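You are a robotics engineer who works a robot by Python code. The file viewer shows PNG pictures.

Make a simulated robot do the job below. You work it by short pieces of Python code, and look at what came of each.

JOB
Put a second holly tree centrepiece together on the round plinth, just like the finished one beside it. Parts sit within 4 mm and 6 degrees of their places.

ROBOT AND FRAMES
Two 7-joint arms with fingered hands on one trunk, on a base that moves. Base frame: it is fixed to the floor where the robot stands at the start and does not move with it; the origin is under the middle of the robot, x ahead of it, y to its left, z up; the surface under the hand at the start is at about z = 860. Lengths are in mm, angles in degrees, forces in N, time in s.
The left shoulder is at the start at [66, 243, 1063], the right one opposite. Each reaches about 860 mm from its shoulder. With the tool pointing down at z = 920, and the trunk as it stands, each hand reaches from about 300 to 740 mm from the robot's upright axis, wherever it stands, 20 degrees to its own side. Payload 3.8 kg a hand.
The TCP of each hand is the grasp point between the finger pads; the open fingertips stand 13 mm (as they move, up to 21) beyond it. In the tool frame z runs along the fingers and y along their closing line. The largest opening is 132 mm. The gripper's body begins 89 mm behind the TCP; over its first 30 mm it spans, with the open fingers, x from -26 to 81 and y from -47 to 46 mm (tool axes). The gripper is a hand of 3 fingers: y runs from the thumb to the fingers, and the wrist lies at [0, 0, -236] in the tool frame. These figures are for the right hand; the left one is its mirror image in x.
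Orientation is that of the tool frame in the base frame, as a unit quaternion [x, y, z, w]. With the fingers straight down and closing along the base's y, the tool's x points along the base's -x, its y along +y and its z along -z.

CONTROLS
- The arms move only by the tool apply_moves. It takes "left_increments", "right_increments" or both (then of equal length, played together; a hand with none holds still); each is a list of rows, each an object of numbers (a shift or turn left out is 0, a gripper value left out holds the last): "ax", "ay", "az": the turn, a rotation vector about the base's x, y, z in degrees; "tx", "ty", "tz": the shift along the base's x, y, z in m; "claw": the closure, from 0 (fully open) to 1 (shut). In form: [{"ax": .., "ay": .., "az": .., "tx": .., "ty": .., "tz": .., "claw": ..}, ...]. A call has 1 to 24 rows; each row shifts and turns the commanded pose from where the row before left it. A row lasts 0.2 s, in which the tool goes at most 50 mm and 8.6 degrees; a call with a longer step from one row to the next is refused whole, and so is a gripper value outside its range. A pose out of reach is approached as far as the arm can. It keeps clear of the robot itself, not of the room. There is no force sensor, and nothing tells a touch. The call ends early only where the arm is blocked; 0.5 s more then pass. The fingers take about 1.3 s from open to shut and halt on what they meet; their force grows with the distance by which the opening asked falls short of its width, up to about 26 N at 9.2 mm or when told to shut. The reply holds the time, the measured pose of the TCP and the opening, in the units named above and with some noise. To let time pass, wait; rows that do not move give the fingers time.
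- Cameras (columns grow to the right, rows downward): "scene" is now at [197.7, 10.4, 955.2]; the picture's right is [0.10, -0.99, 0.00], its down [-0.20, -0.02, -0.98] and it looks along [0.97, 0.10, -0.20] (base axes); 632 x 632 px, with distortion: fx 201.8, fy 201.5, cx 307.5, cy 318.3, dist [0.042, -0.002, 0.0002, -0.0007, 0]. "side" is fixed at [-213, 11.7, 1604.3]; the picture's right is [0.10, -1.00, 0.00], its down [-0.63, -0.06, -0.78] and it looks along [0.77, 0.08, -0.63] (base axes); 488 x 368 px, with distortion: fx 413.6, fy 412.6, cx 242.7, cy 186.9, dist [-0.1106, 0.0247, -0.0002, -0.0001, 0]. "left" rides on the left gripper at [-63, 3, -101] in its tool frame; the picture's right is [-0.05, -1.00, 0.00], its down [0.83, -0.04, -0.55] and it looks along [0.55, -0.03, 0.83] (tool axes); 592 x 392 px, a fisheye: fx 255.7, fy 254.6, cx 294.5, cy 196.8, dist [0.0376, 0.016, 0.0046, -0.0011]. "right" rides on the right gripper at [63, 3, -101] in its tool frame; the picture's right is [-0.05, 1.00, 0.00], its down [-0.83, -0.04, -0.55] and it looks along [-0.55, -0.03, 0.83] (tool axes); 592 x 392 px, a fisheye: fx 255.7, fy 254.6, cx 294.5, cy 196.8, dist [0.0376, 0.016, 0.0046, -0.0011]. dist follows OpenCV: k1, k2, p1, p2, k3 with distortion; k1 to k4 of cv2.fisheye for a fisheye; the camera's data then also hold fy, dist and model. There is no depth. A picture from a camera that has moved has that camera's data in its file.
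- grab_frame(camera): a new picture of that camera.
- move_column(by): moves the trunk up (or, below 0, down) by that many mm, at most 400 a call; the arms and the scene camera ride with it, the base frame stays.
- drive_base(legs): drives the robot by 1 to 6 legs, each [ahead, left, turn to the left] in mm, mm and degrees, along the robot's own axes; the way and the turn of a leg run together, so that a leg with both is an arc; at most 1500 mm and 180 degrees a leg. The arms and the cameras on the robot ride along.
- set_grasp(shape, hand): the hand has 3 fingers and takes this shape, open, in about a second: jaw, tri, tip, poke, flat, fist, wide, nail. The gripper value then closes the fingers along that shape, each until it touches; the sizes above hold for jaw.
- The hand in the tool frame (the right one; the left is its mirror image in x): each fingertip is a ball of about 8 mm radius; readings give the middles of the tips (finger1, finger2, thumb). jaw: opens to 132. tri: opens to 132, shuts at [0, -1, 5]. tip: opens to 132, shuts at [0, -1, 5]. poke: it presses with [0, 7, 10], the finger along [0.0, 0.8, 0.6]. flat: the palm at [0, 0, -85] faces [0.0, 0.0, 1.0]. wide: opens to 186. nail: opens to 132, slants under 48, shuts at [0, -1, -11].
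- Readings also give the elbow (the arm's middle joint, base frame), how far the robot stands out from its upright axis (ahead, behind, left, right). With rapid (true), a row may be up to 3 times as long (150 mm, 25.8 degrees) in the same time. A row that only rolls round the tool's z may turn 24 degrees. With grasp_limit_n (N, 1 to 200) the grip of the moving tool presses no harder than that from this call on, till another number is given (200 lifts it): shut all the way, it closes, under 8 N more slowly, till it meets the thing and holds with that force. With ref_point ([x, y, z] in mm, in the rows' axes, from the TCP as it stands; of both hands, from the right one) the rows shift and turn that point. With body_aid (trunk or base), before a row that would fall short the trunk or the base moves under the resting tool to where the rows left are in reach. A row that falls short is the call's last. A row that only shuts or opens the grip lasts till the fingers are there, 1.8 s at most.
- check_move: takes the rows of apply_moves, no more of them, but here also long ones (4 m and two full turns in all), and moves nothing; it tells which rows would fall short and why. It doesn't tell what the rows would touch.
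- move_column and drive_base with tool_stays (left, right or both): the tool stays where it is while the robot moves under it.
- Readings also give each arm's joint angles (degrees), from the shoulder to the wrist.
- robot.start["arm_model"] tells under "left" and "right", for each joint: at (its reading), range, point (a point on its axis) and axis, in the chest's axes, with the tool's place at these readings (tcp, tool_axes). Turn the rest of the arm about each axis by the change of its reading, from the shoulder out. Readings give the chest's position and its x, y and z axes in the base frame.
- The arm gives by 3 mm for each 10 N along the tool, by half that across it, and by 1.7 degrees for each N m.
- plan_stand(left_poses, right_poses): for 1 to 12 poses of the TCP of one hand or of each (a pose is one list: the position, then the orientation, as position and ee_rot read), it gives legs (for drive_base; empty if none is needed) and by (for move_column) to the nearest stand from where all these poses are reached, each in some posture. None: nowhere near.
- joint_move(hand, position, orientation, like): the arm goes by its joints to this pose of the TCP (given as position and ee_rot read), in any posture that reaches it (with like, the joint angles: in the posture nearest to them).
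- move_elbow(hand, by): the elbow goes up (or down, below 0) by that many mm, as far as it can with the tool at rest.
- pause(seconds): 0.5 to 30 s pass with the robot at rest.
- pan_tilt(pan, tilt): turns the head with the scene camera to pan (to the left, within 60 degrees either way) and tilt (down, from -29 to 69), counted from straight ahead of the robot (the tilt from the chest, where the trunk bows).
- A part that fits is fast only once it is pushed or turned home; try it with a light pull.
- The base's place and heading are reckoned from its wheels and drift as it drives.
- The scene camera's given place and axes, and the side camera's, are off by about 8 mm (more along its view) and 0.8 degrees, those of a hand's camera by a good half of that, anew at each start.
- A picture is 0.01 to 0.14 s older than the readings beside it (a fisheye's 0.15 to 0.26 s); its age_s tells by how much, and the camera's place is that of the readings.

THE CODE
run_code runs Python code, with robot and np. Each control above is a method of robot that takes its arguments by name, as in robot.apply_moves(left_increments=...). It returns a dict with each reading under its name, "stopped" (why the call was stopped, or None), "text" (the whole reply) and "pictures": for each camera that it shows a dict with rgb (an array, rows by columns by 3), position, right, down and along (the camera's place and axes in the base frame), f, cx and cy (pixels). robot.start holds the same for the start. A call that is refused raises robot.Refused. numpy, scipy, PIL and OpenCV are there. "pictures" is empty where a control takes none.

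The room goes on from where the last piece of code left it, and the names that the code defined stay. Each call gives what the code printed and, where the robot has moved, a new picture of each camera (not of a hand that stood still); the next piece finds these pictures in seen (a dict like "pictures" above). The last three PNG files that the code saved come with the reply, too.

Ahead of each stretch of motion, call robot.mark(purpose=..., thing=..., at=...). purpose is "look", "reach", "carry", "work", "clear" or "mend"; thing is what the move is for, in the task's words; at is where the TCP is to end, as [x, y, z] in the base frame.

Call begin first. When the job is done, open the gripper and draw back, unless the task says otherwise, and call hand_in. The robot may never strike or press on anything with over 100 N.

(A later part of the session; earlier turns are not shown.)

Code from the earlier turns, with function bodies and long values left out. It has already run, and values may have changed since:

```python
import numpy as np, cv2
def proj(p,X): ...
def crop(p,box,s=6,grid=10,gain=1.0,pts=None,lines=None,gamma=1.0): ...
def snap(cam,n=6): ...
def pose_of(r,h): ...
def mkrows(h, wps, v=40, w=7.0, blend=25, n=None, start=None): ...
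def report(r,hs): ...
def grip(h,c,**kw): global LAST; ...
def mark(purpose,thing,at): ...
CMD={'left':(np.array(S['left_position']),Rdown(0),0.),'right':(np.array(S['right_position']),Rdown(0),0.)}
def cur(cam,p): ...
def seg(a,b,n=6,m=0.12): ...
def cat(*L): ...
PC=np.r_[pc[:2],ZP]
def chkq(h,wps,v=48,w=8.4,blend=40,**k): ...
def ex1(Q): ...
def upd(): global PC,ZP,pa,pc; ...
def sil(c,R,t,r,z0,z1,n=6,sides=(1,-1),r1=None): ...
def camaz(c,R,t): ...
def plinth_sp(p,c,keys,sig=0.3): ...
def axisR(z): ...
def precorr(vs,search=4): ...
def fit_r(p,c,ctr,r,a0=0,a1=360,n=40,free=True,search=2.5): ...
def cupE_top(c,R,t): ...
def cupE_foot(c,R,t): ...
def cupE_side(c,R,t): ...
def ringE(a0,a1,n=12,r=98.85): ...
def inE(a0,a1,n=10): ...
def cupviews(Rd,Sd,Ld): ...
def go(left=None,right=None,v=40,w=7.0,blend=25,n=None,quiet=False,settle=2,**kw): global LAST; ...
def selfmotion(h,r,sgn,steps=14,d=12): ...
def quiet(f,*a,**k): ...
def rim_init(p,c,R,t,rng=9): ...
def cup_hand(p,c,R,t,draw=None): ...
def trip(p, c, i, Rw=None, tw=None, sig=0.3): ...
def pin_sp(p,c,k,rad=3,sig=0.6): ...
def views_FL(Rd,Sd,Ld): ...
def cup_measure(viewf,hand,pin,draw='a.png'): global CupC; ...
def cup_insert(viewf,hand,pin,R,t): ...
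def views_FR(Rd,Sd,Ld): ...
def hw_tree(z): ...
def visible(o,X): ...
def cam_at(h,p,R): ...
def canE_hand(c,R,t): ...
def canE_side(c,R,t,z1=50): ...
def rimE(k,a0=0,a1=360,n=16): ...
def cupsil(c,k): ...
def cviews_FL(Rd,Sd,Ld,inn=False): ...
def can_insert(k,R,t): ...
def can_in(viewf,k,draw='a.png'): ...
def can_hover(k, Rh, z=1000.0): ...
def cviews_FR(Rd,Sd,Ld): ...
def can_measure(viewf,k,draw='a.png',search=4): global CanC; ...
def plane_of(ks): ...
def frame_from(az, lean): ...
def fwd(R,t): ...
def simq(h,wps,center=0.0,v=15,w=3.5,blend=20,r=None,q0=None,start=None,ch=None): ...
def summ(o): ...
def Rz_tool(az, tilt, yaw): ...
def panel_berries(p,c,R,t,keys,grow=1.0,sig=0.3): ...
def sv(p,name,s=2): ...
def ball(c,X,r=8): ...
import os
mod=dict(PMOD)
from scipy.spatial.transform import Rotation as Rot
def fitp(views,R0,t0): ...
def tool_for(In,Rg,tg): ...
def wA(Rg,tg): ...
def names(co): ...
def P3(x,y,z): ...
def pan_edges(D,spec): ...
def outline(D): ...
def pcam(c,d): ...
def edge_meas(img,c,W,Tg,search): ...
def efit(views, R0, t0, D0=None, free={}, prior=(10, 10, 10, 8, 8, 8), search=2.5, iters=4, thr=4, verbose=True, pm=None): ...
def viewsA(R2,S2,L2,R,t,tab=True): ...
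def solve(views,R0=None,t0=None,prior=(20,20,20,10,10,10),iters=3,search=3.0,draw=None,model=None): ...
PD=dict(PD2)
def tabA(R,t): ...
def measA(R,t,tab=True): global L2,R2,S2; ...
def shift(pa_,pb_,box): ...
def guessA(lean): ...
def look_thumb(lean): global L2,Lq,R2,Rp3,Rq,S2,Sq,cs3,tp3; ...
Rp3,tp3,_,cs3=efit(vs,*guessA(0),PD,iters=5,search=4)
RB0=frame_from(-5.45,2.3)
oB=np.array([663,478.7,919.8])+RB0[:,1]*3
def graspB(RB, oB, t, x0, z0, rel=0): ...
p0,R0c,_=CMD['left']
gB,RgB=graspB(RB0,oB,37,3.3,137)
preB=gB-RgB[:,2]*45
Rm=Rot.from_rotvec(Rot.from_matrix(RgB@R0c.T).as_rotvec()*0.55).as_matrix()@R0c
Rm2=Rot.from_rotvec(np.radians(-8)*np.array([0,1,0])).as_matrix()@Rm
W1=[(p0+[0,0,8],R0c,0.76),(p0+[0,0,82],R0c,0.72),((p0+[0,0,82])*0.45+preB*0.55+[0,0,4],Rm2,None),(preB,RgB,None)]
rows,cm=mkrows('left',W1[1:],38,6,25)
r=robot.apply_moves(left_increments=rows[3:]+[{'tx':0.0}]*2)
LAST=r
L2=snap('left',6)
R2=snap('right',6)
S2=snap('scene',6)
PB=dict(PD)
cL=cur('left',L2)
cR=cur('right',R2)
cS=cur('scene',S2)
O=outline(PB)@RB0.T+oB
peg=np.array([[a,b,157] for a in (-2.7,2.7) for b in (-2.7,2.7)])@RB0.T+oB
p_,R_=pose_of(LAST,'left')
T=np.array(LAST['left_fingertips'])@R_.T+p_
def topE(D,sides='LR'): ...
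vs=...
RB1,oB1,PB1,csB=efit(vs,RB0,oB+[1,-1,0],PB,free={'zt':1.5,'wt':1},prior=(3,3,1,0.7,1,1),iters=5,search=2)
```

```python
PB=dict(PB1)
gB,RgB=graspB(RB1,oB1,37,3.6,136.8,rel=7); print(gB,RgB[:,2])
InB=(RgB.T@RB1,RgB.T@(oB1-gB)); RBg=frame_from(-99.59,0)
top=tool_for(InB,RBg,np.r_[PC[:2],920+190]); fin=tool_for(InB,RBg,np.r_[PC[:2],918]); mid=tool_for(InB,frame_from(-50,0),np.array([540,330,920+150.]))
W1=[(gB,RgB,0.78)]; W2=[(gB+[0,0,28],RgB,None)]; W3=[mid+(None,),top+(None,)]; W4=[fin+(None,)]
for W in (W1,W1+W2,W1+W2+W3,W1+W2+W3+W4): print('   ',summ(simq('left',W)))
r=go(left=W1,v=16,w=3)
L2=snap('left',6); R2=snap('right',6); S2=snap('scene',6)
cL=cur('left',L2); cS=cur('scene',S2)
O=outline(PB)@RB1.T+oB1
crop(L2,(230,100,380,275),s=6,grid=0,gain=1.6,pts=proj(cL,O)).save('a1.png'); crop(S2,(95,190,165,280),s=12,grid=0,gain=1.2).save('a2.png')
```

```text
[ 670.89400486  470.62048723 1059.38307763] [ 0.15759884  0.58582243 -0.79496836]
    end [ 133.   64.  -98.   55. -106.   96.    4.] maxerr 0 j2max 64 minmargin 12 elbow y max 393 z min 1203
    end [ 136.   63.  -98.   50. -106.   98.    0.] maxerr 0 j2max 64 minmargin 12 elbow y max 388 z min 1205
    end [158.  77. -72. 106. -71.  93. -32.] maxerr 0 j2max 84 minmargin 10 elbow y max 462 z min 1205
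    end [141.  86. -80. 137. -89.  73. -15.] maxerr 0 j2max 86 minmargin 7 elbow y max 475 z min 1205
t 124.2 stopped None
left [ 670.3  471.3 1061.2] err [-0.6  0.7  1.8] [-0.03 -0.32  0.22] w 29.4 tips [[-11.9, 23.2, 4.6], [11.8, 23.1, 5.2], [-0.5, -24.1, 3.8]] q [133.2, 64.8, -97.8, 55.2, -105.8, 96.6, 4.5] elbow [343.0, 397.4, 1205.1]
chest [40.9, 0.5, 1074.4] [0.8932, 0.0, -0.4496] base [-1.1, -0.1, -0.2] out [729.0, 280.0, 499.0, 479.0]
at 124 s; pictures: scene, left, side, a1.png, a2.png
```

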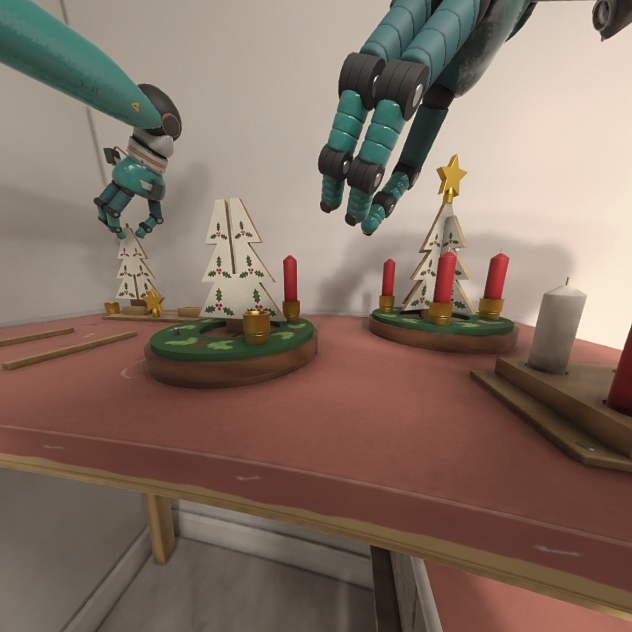

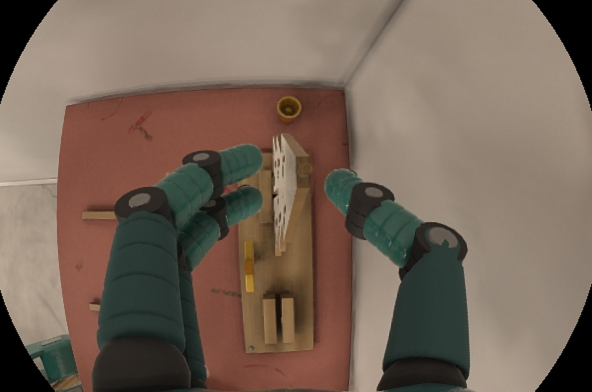

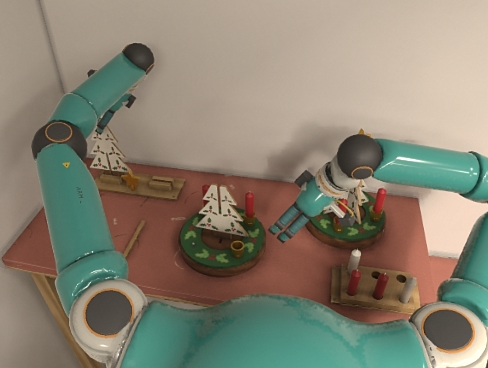

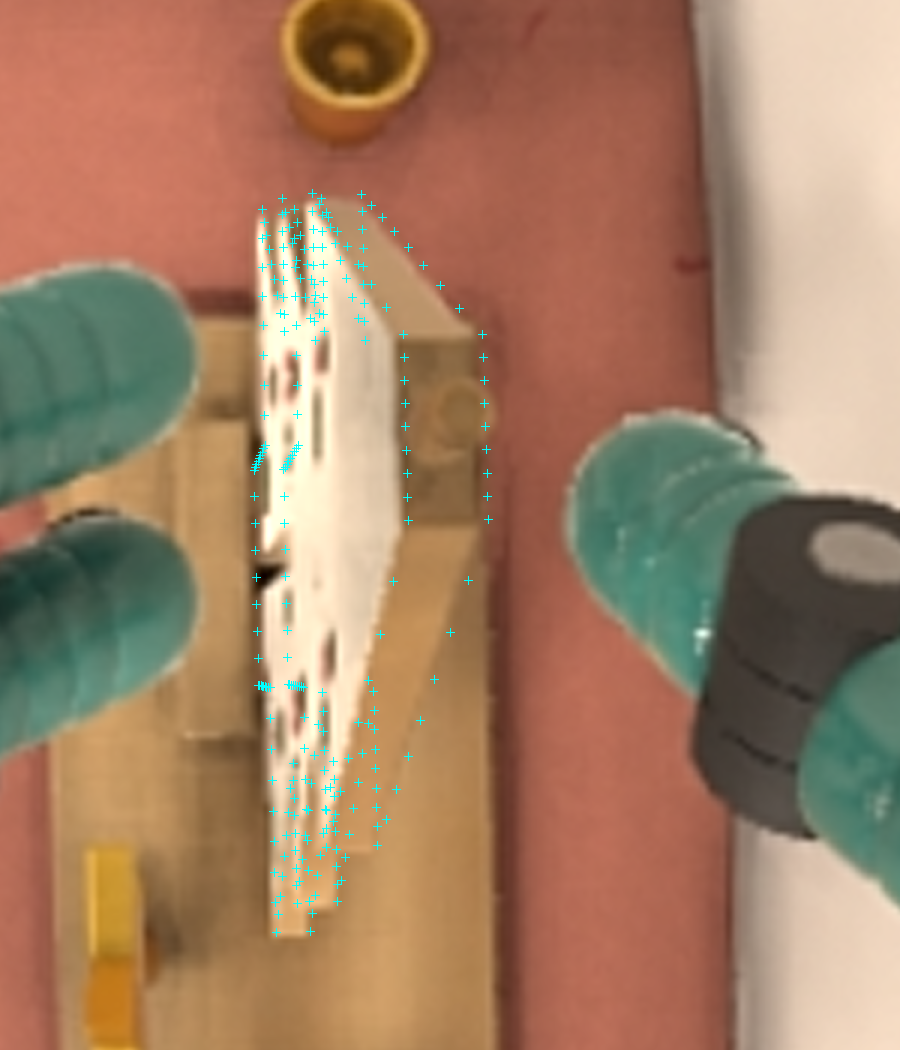

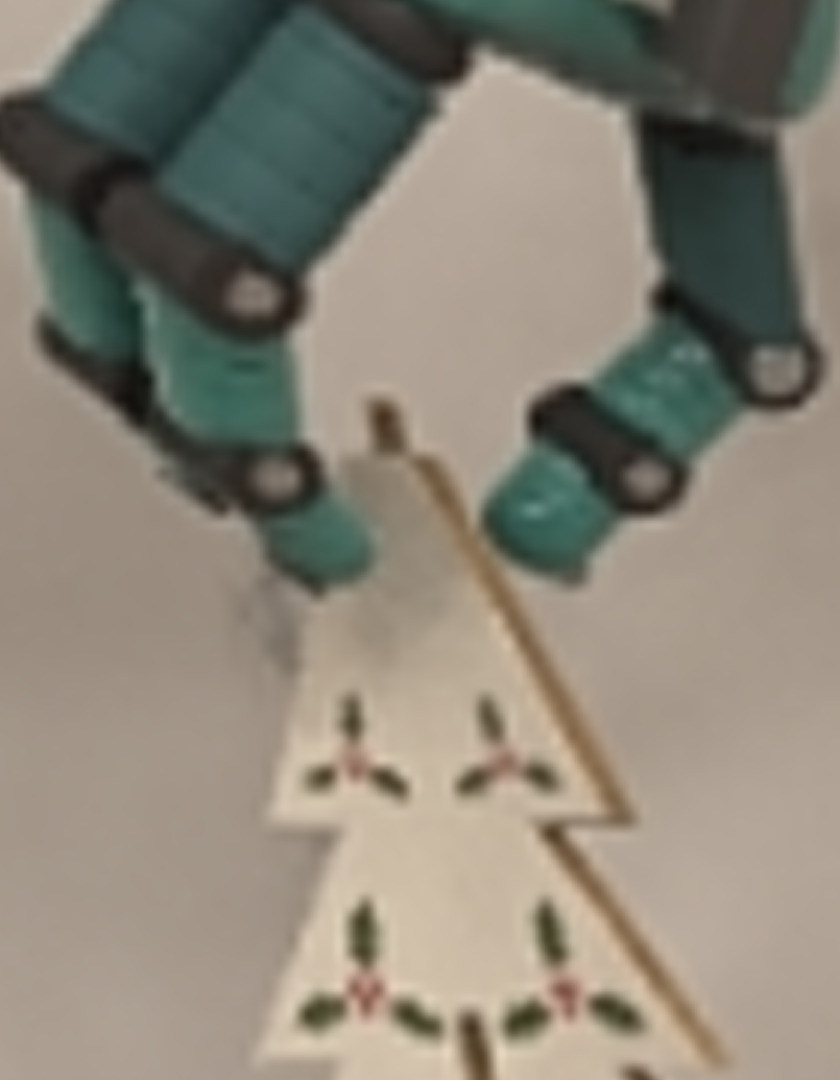

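```python
p,R,_=CMD['left']
r=go(left=[(p+[1.0,-0.9,-2.3],R,0.87)],n=2,settle=0,quiet=True)
r=grip('left',1.0,grasp_limit_n=8)
p_,R_=pose_of(LAST,'left'); T=np.array(LAST['left_fingertips'])@R_.T+p_
print(((T-oB1)@RB1).round(1))
L2=snap('left',6); R2=snap('right',6); S2=snap('scene',6)
cL=cur('left',L2); cS=cur('scene',S2)
crop(L2,(230,100,380,275),s=6,grid=0,gain=1.6).save('a1.png'); crop(S2,(95,190,165,280),s=12,grid=0,gain=1.2).save('a2.png')
```

```text
t 126.2 stopped None
left [ 670.3  469.2 1057.5] err [-1.6 -0.5  0.4] [-0.13 -0.26  0.32] w 2.5 tips [[-11.6, 8.7, 5.1], [12.0, 9.7, 4.9], [1.3, -10.4, 4.0]] q [132.9, 64.5, -97.8, 55.0, -105.8, 96.4, 4.7] elbow [345.7, 390.7, 1202.8]
chest [41.0, 0.5, 1074.4] [0.8932, 0.0, -0.4497] base [-1.1, -0.1, -0.2] out [722.0, 280.0, 496.0, 478.0]
[[ -5.1  -9.  140.5]
 [ 13.8  -9.9 126.4]
 [  7.1   9.9 135.6]]
at 126 s; pictures: scene, left, side, a1.png, a2.png
```

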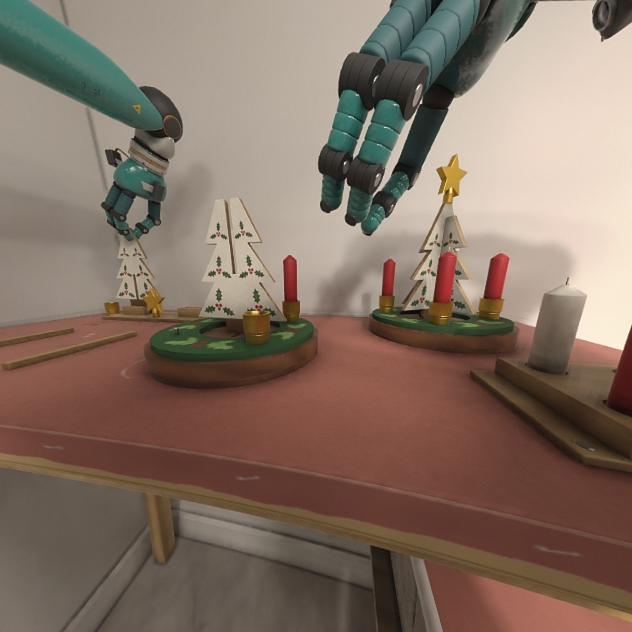

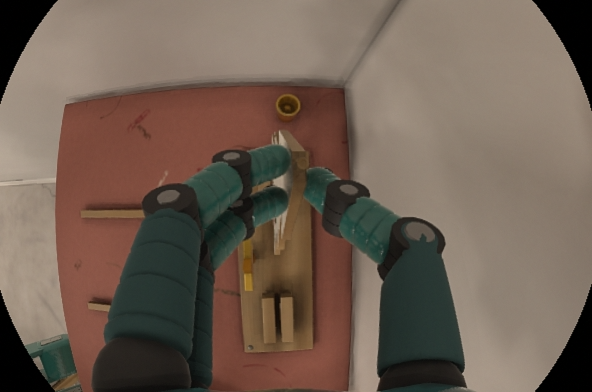

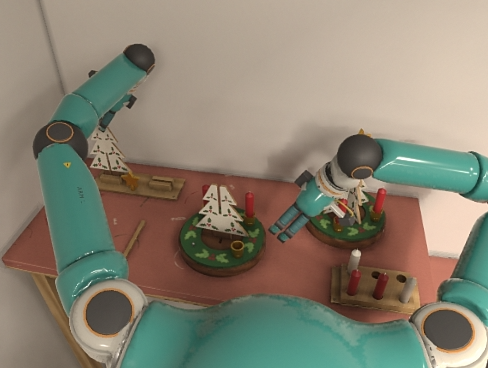

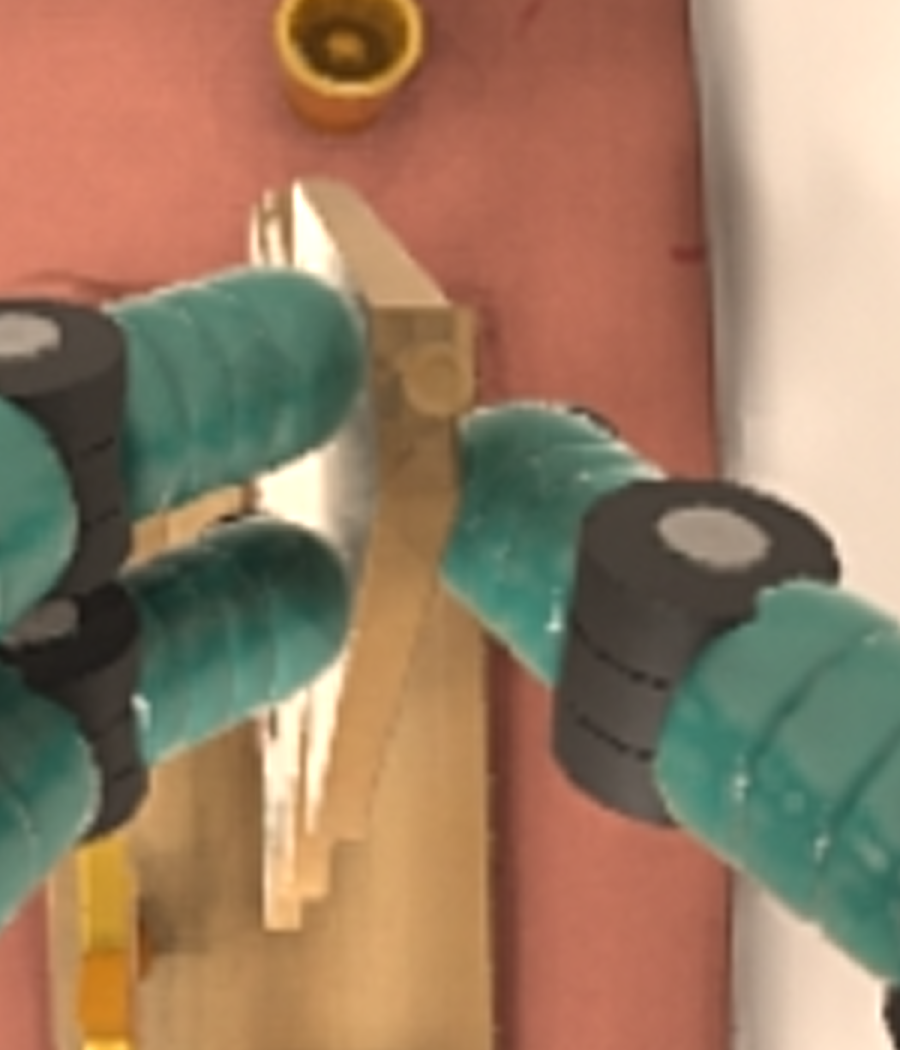

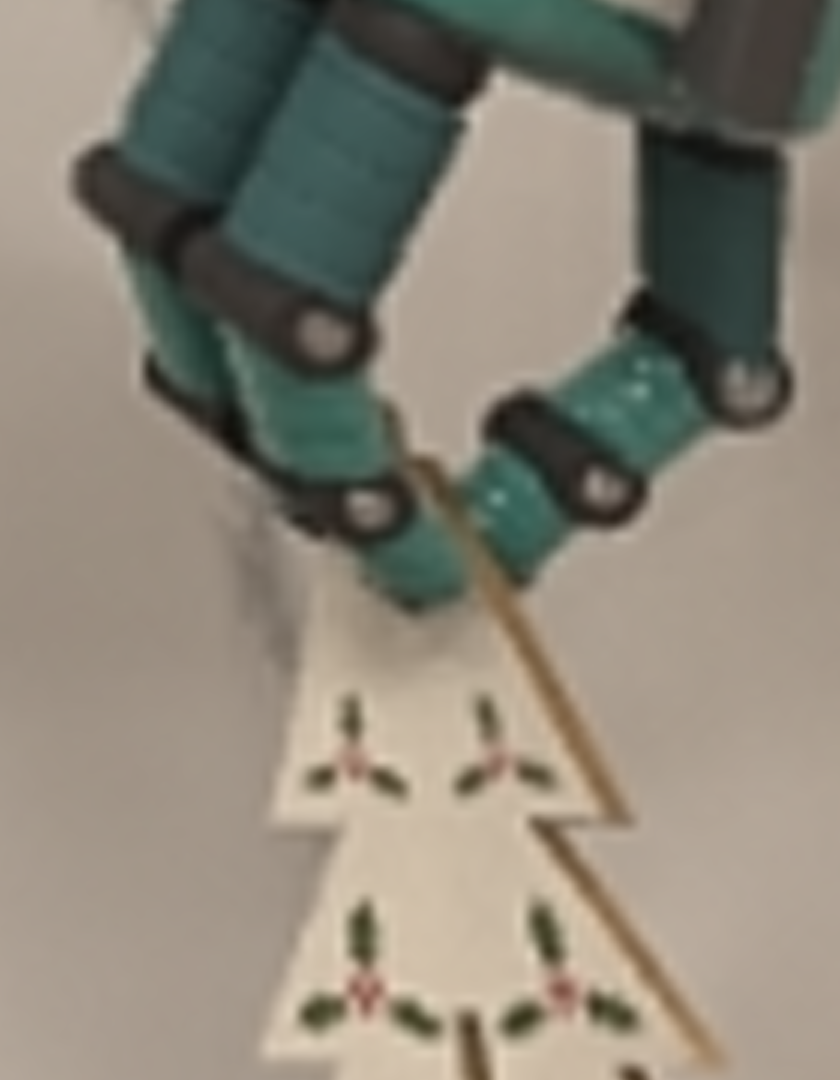

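```python
p,R,_=CMD['left']
mark('carry','tree panel with the slot from the bottom',fin[0])
r=go(left=[(p+[0.5,0,38],R,None)],v=14)
L2=snap('left',6); R2=snap('right',6); S2=snap('scene',6)
cL=cur('left',L2); cS=cur('scene',S2); cR=cur('right',R2)
crop(L2,(230,100,380,275),s=6,grid=10,gain=1.6).save('a1.png'); crop(S2,(90,180,170,320),s=9,grid=10,gain=1.2).save('a2.png'); crop(R2,(260,240,320,360),s=9,grid=10,gain=1.2).save('a3.png')
```

```text
t 127.7 stopped None
left [ 671.6  469.7 1095.7] err [-0.8 -0.   0.6] [-0.1  -0.24  0.24] w 1.3 tips [[-12.2, 9.5, 4.3], [12.4, 8.4, 6.1], [0.0, -10.1, 4.2]] q [136.0, 62.2, -97.4, 48.7, -106.2, 98.7, -0.5] elbow [349.6, 378.3, 1212.3]
chest [41.0, 0.6, 1074.4] [0.8932, 0.0, -0.4497] base [-1.1, -0.1, -0.2] out [721.0, 280.0, 496.0, 478.0]
at 128 s; pictures: scene, left, side, a1.png, a2.png, a3.png
```

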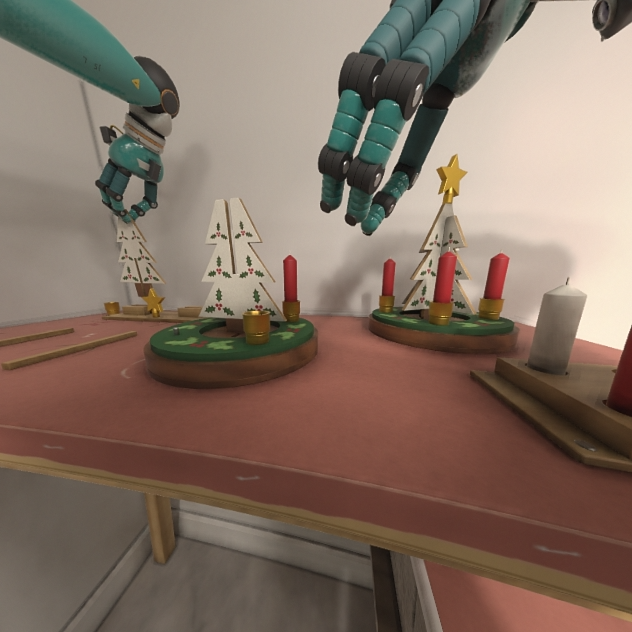

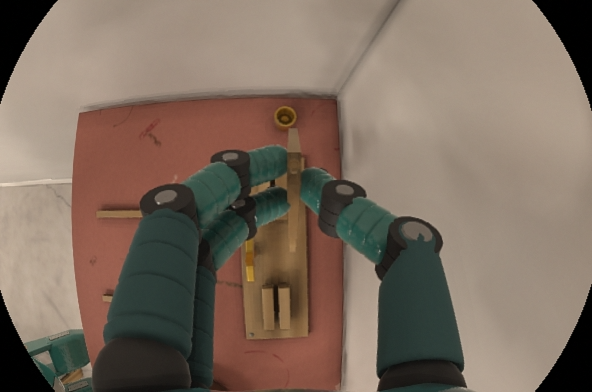

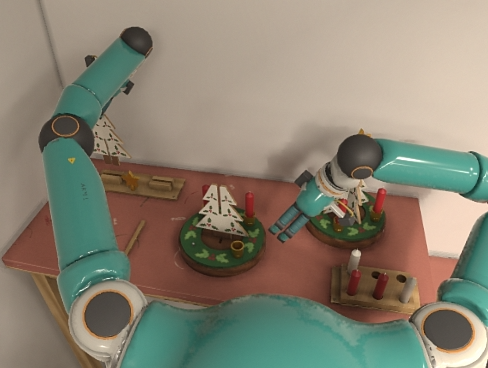

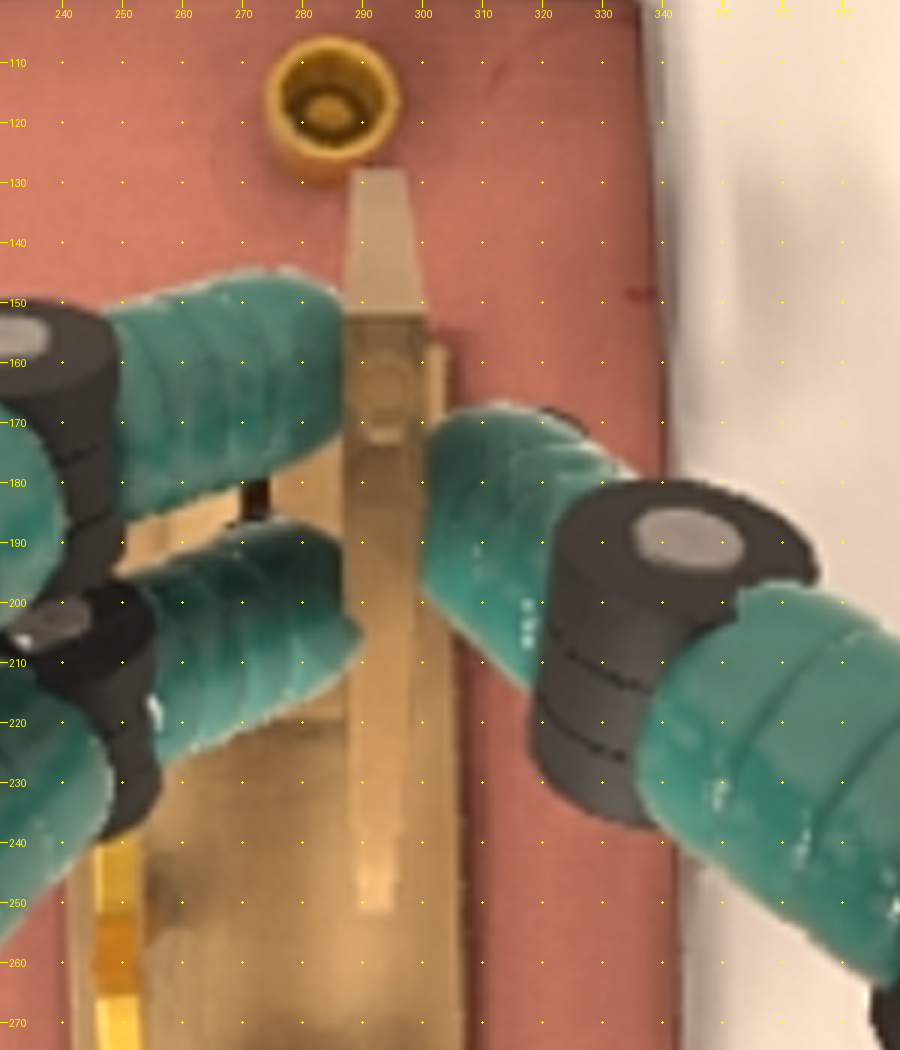

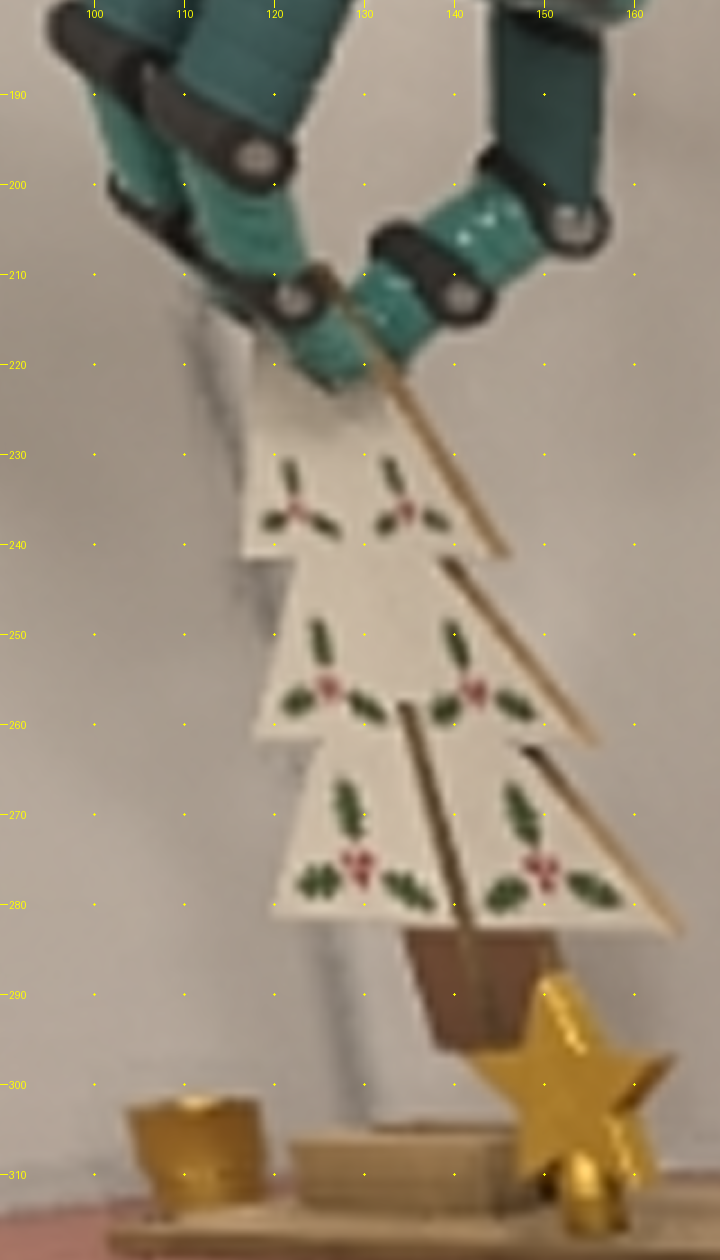

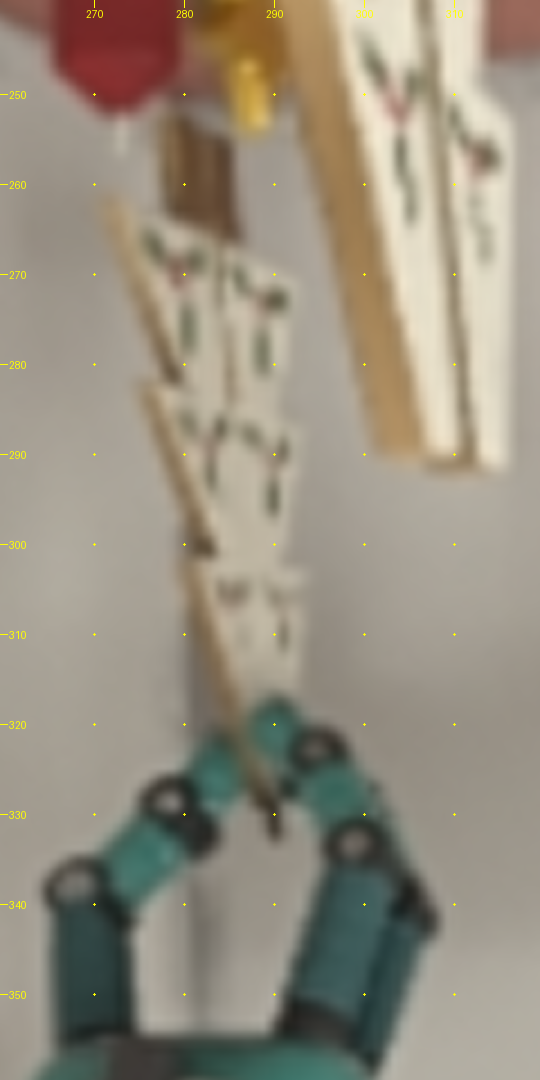

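```python
mod.update({'BtLf':P3(-7,-3,146.7),'BtLb':P3(-7,3,146.7),'B1Rf':P3(66.2,-3,-16.5),'B1Rb':P3(66.2,3,-16.5),'B3Lf':P3(-39.2,-3,79.45),'B3Lb':P3(-39.2,3,79.45)})
obS={'f1L':(129.4,275.9,.4),'f1R':(149.5,276.8,.4),'f2L':(126,256,.4),'f2R':(142.2,256.5,.4),'f3L':(122.4,236.3,.4),'f3R':(134.8,236.5,.4)}
obR={'f1R':(279.3,269,.6),'f1L':(288.4,272.7,.6),'f2R':(282.7,289,.6),'f2L':(289.7,290,.6)}
obL={'BtLf':(286.7,152,.4),'BtLb':(300.3,152,.4),'B3Lf':(288.2,128,.4),'B3Lb':(297.3,128,.4),'B1Rf':(289.2,251.5,.5),'B1Rb':(295.2,251.5,.5)}
Rp,tp,e=fitp([(cS,obS),(cR,obR),(cL,obL)],RB1,oB1+[15,0,38]); print(Rp.round(3),tp,e)
vs=[dict(p=L2,c=cL,oe=lambda D,c,R,t:cat(pan_edges(D,'e1Rx e3Lx s3Lb s3Lf s3Rb'),topE(D,'L')),sig=(0.01,0.01),box=(270,115,320,260),gain=1.6,op=obL),
    dict(p=S2,c=cS,oe=lambda D,c,R,t:pan_edges(D,'s1Lf s2Lf s1Rf s2Rf s3Rf s1Rb s2Rb s3Rb b1Lf b1Rf b2Lf b3Lf b3Rf tsLf'),sig=(1.5,0.1),box=(105,215,170,310),op=panel_berries(S2,cS,Rp,tp,['f1L','f1R','f2L','f2R','f3L','f3R'])),
    dict(p=R2,c=cR,oe=lambda D,c,R,t:pan_edges(D,'s3Rf s1Rf s2Rf s1Lf b1Lf'),sig=(1.5,0.15),box=(265,245,305,325))]
RB2,oB2,_,csB=efit(vs,Rp,tp,PB,prior=(3,3,3,2,2,2),iters=5,search=2,pm=mod)
p,R,_=CMD['left']; pm_,Rm_=pose_of(LAST,'left')
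InB=(Rm_.T@RB2,Rm_.T@(oB2-pm_)); print(InB[0].round(3),InB[1].round(1))
T=np.array(LAST['left_fingertips'])@Rm_.T+pm_; print(((T-oB2)@RB2).round(1))
top=tool_for(InB,RBg,np.r_[PC[:2],920+192]); fin=tool_for(InB,RBg,np.r_[PC[:2],918])
print(top,fin[0])
for f in ('a1.png','a3.png'): os.remove(f)
```

```text
[[-0.123  0.988 -0.091]
 [-0.992 -0.124 -0.009]
 [-0.02   0.089  0.996]] [684.24370629 476.89934859 958.316512  ] 1.9432069508004972
rms 0.79 sd [0.23 0.16 0.56 0.08 0.1  0.1 ] {}
[[ 0.808 -0.045 -0.587]
 [-0.038 -0.999  0.024]
 [-0.588  0.003 -0.809]] [ 76.2  -2.2 115.1]
[[ -6.8  -8.1 141.9]
 [ 12.1  -8.1 125.9]
 [  3.9  10.9 134.3]]
(array([ 454.33085856,  131.65551397, 1249.94368241]), array([[-0.78959018,  0.20371815,  0.5788318 ],
       [ 0.17867062,  0.97873833, -0.10073772],
       [-0.58704698,  0.02387872, -0.80920063]])) [ 454.33085856  131.65551397 1055.94368241]
at 128 s; pictures: a2.png
```

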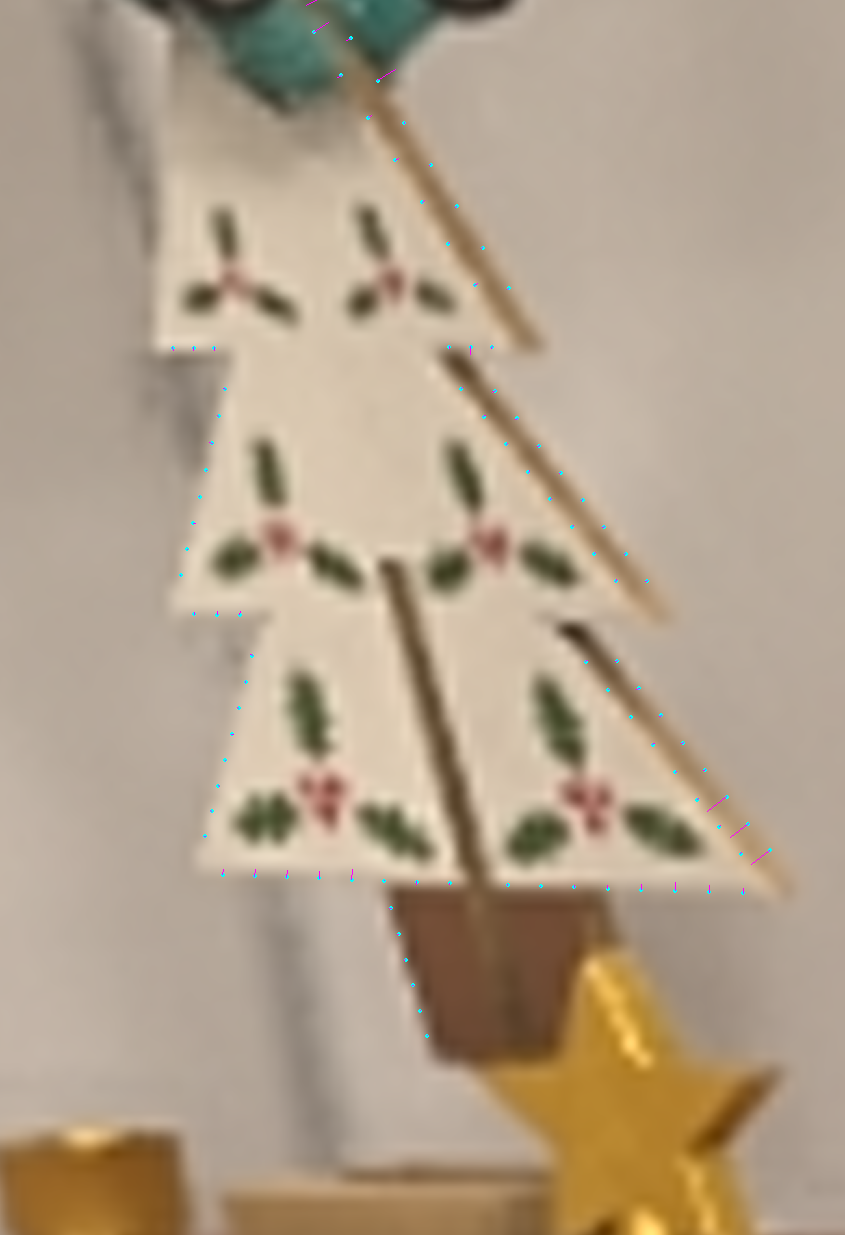

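```python
def wB(az,lean,tg):
    p,R=tool_for(InB,frame_from(az,lean),np.array(tg,float)); return (p,R,None)
Atop=tp3+Rp3@[0,0,127.8]; print(Atop)
W=[wB(-12,-4,(668,462,1000)),wB(-45,-1,(585,345,1085)),wB(-85,0,(490,185,1116)),wB(-99.59,0,np.r_[Atop[:2],1111])]
o=simq('left',W); print(summ(o))
for q in o[::3]: print(q[0].round(0),q[1].round(0),round(q[2],1),q[3].round(0),round(q[4]))
print(chkq('left',W,v=34,w=6,blend=30))
rows,cm=mkrows('left',W,30,5.5,35)
for q in cm:
    Rq=q[1]@InB[0]; tq=q[0]+q[1]@InB[1]
    print(q[0].round(0),(tq+Rq@[0,0,-52]).round(0),(tq+Rq@[66,0,-16]).round(0),(tq+Rq@[-66,0,-16]).round(0))
```

```text
[ 455.3803351   133.21355526 1047.81565347]
end [159.  73. -72. 106. -73.  99. -31.] maxerr 0 j2max 75 minmargin 6 elbow y max 425 z min 1217
[ 671.  468. 1100.] [ 136.   62.  -97.   49. -106.   99.   -1.] 0.0 [ 346.  378. 1217.] 16
[ 658.  456. 1136.] [ 141.   63.  -97.   51. -105.  102.   -6.] 0.0 [ 335.  381. 1235.] 13
[ 637.  427. 1160.] [ 145.   68.  -95.   63. -104.  105.   -7.] 0.0 [ 314.  399. 1249.] 10
[ 616.  396. 1183.] [ 148.   71.  -93.   72. -102.  106.  -10.] 0.0 [ 297.  411. 1260.] 9
[ 595.  364. 1206.] [152.  73. -91.  78. -99. 108. -13.] 0.0 [ 283.  417. 1270.] 7
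[ 573.  331. 1225.] [154.  74. -88.  84. -96. 109. -17.] 0.0 [ 273.  420. 1278.] 6
[ 551.  294. 1232.] [156.  75. -85.  90. -92. 108. -19.] 0.0 [ 265.  424. 1282.] 7
[ 528.  257. 1240.] [157.  75. -82.  95. -87. 107. -21.] 0.0 [ 260.  424. 1286.] 8
[ 506.  219. 1247.] [159.  75. -79.  99. -83. 106. -23.] 0.0 [ 257.  422. 1292.] 9
[ 483.  182. 1253.] [159.  74. -76. 101. -79. 104. -26.] 0.0 [ 256.  417. 1297.] 11
[ 458.  146. 1250.] [159.  73. -73. 105. -74. 101. -29.] 0.0 [ 256.  416. 1298.] 11
(18, 'every row is in reach')
[ 669.  467. 1104.] [686. 473. 915.] [673. 408. 950.] [693. 538. 952.]
[ 662.  461. 1123.] [677. 465. 934.] [662. 401. 969.] [687. 531. 970.]
[ 652.  448. 1143.] [665. 451. 954.] [646. 388. 990.] [679. 516. 990.]
[ 639.  430. 1158.] [651. 433. 968.] [ 627.  372. 1004.] [ 672.  496. 1004.]
[ 627.  412. 1172.] [637. 414. 982.] [ 608.  355. 1018.] [ 664.  475. 1018.]
[ 614.  393. 1185.] [624. 396. 995.] [ 589.  339. 1031.] [ 656.  453. 1032.]
[ 602.  375. 1199.] [ 610.  377. 1009.] [ 571.  324. 1045.] [ 647.  431. 1045.]
[ 589.  356. 1212.] [ 596.  358. 1022.] [ 552.  309. 1058.] [ 639.  409. 1058.]
[ 577.  337. 1222.] [ 583.  339. 1033.] [ 535.  294. 1069.] [ 630.  385. 1069.]
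[ 564.  316. 1228.] [ 570.  319. 1038.] [ 518.  278. 1074.] [ 621.  360. 1074.]
[ 552.  295. 1232.] [ 558.  297. 1042.] [ 502.  262. 1078.] [ 613.  334. 1078.]
[ 539.  274. 1236.] [ 545.  276. 1046.] [ 486.  246. 1082.] [ 603.  308. 1082.]
[ 526.  254. 1240.] [ 532.  255. 1050.] [ 471.  230. 1086.] [ 593.  281. 1086.]
[ 514.  233. 1244.] [ 520.  234. 1054.] [ 457.  215. 1090.] [ 583.  254. 1090.]
[ 501.  212. 1248.] [ 507.  213. 1058.] [ 442.  200. 1094.] [ 571.  227. 1095.]
[ 488.  191. 1252.] [ 494.  192. 1062.] [ 429.  185. 1098.] [ 560.  200. 1098.]
[ 476.  172. 1252.] [ 482.  173. 1063.] [ 416.  171. 1099.] [ 548.  174. 1099.]
[ 463.  153. 1251.] [ 469.  154. 1061.] [ 403.  158. 1097.] [ 535.  150. 1097.]
[ 454.  140. 1250.] [ 460.  140. 1060.] [ 394.  149. 1096.] [ 525.  131. 1096.]
[ 449.  133. 1249.] [ 455.  133. 1059.] [ 390.  144. 1095.] [ 520.  122. 1095.]
at 128 s; pictures: scene, side
```

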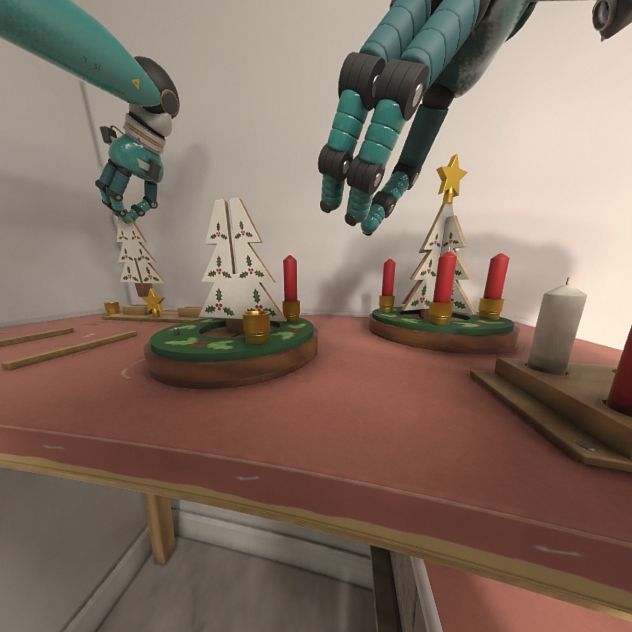

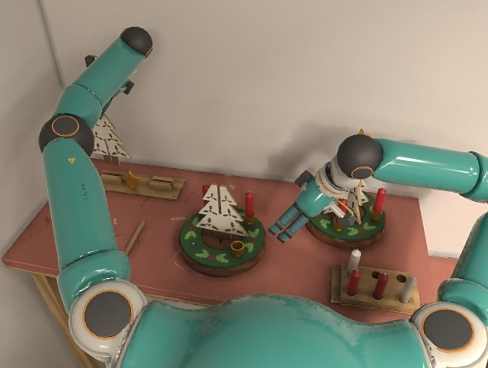

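```python
r=go(left=W,v=30,w=5.5,blend=35,settle=3)
L2=snap('left',6); R2=snap('right',6); S2=snap('scene',6)
cL=cur('left',L2); cS=cur('scene',S2); cR=cur('right',R2)
crop(L2,(210,90,380,290),s=5,grid=10,gain=1.5).save('a1.png'); crop(S2,(150,30,300,270),s=5,grid=10,gain=1.2).save('a2.png'); crop(R2,(230,220,390,392),s=6,grid=10,gain=1.2).save('a3.png')
```

```text
t 132.4 stopped None
left [ 446.4  133.8 1249. ] err [-3.   0.4  0.1] [-0.14  0.04  0.2 ] w 1.3 tips [[-12.2, 9.5, 4.3], [11.9, 7.8, 4.8], [0.0, -10.1, 4.2]] q [157.9, 72.8, -69.8, 105.9, -73.4, 100.4, -30.1] elbow [257.6, 413.2, 1297.8]
chest [41.1, 0.5, 1073.9] [0.8928, 0.0, -0.4505] base [-1.1, -0.1, -0.2] out [475.0, 280.0, 482.0, 478.0]
at 132 s; pictures: scene, left, side, a1.png, a2.png, a3.png
```

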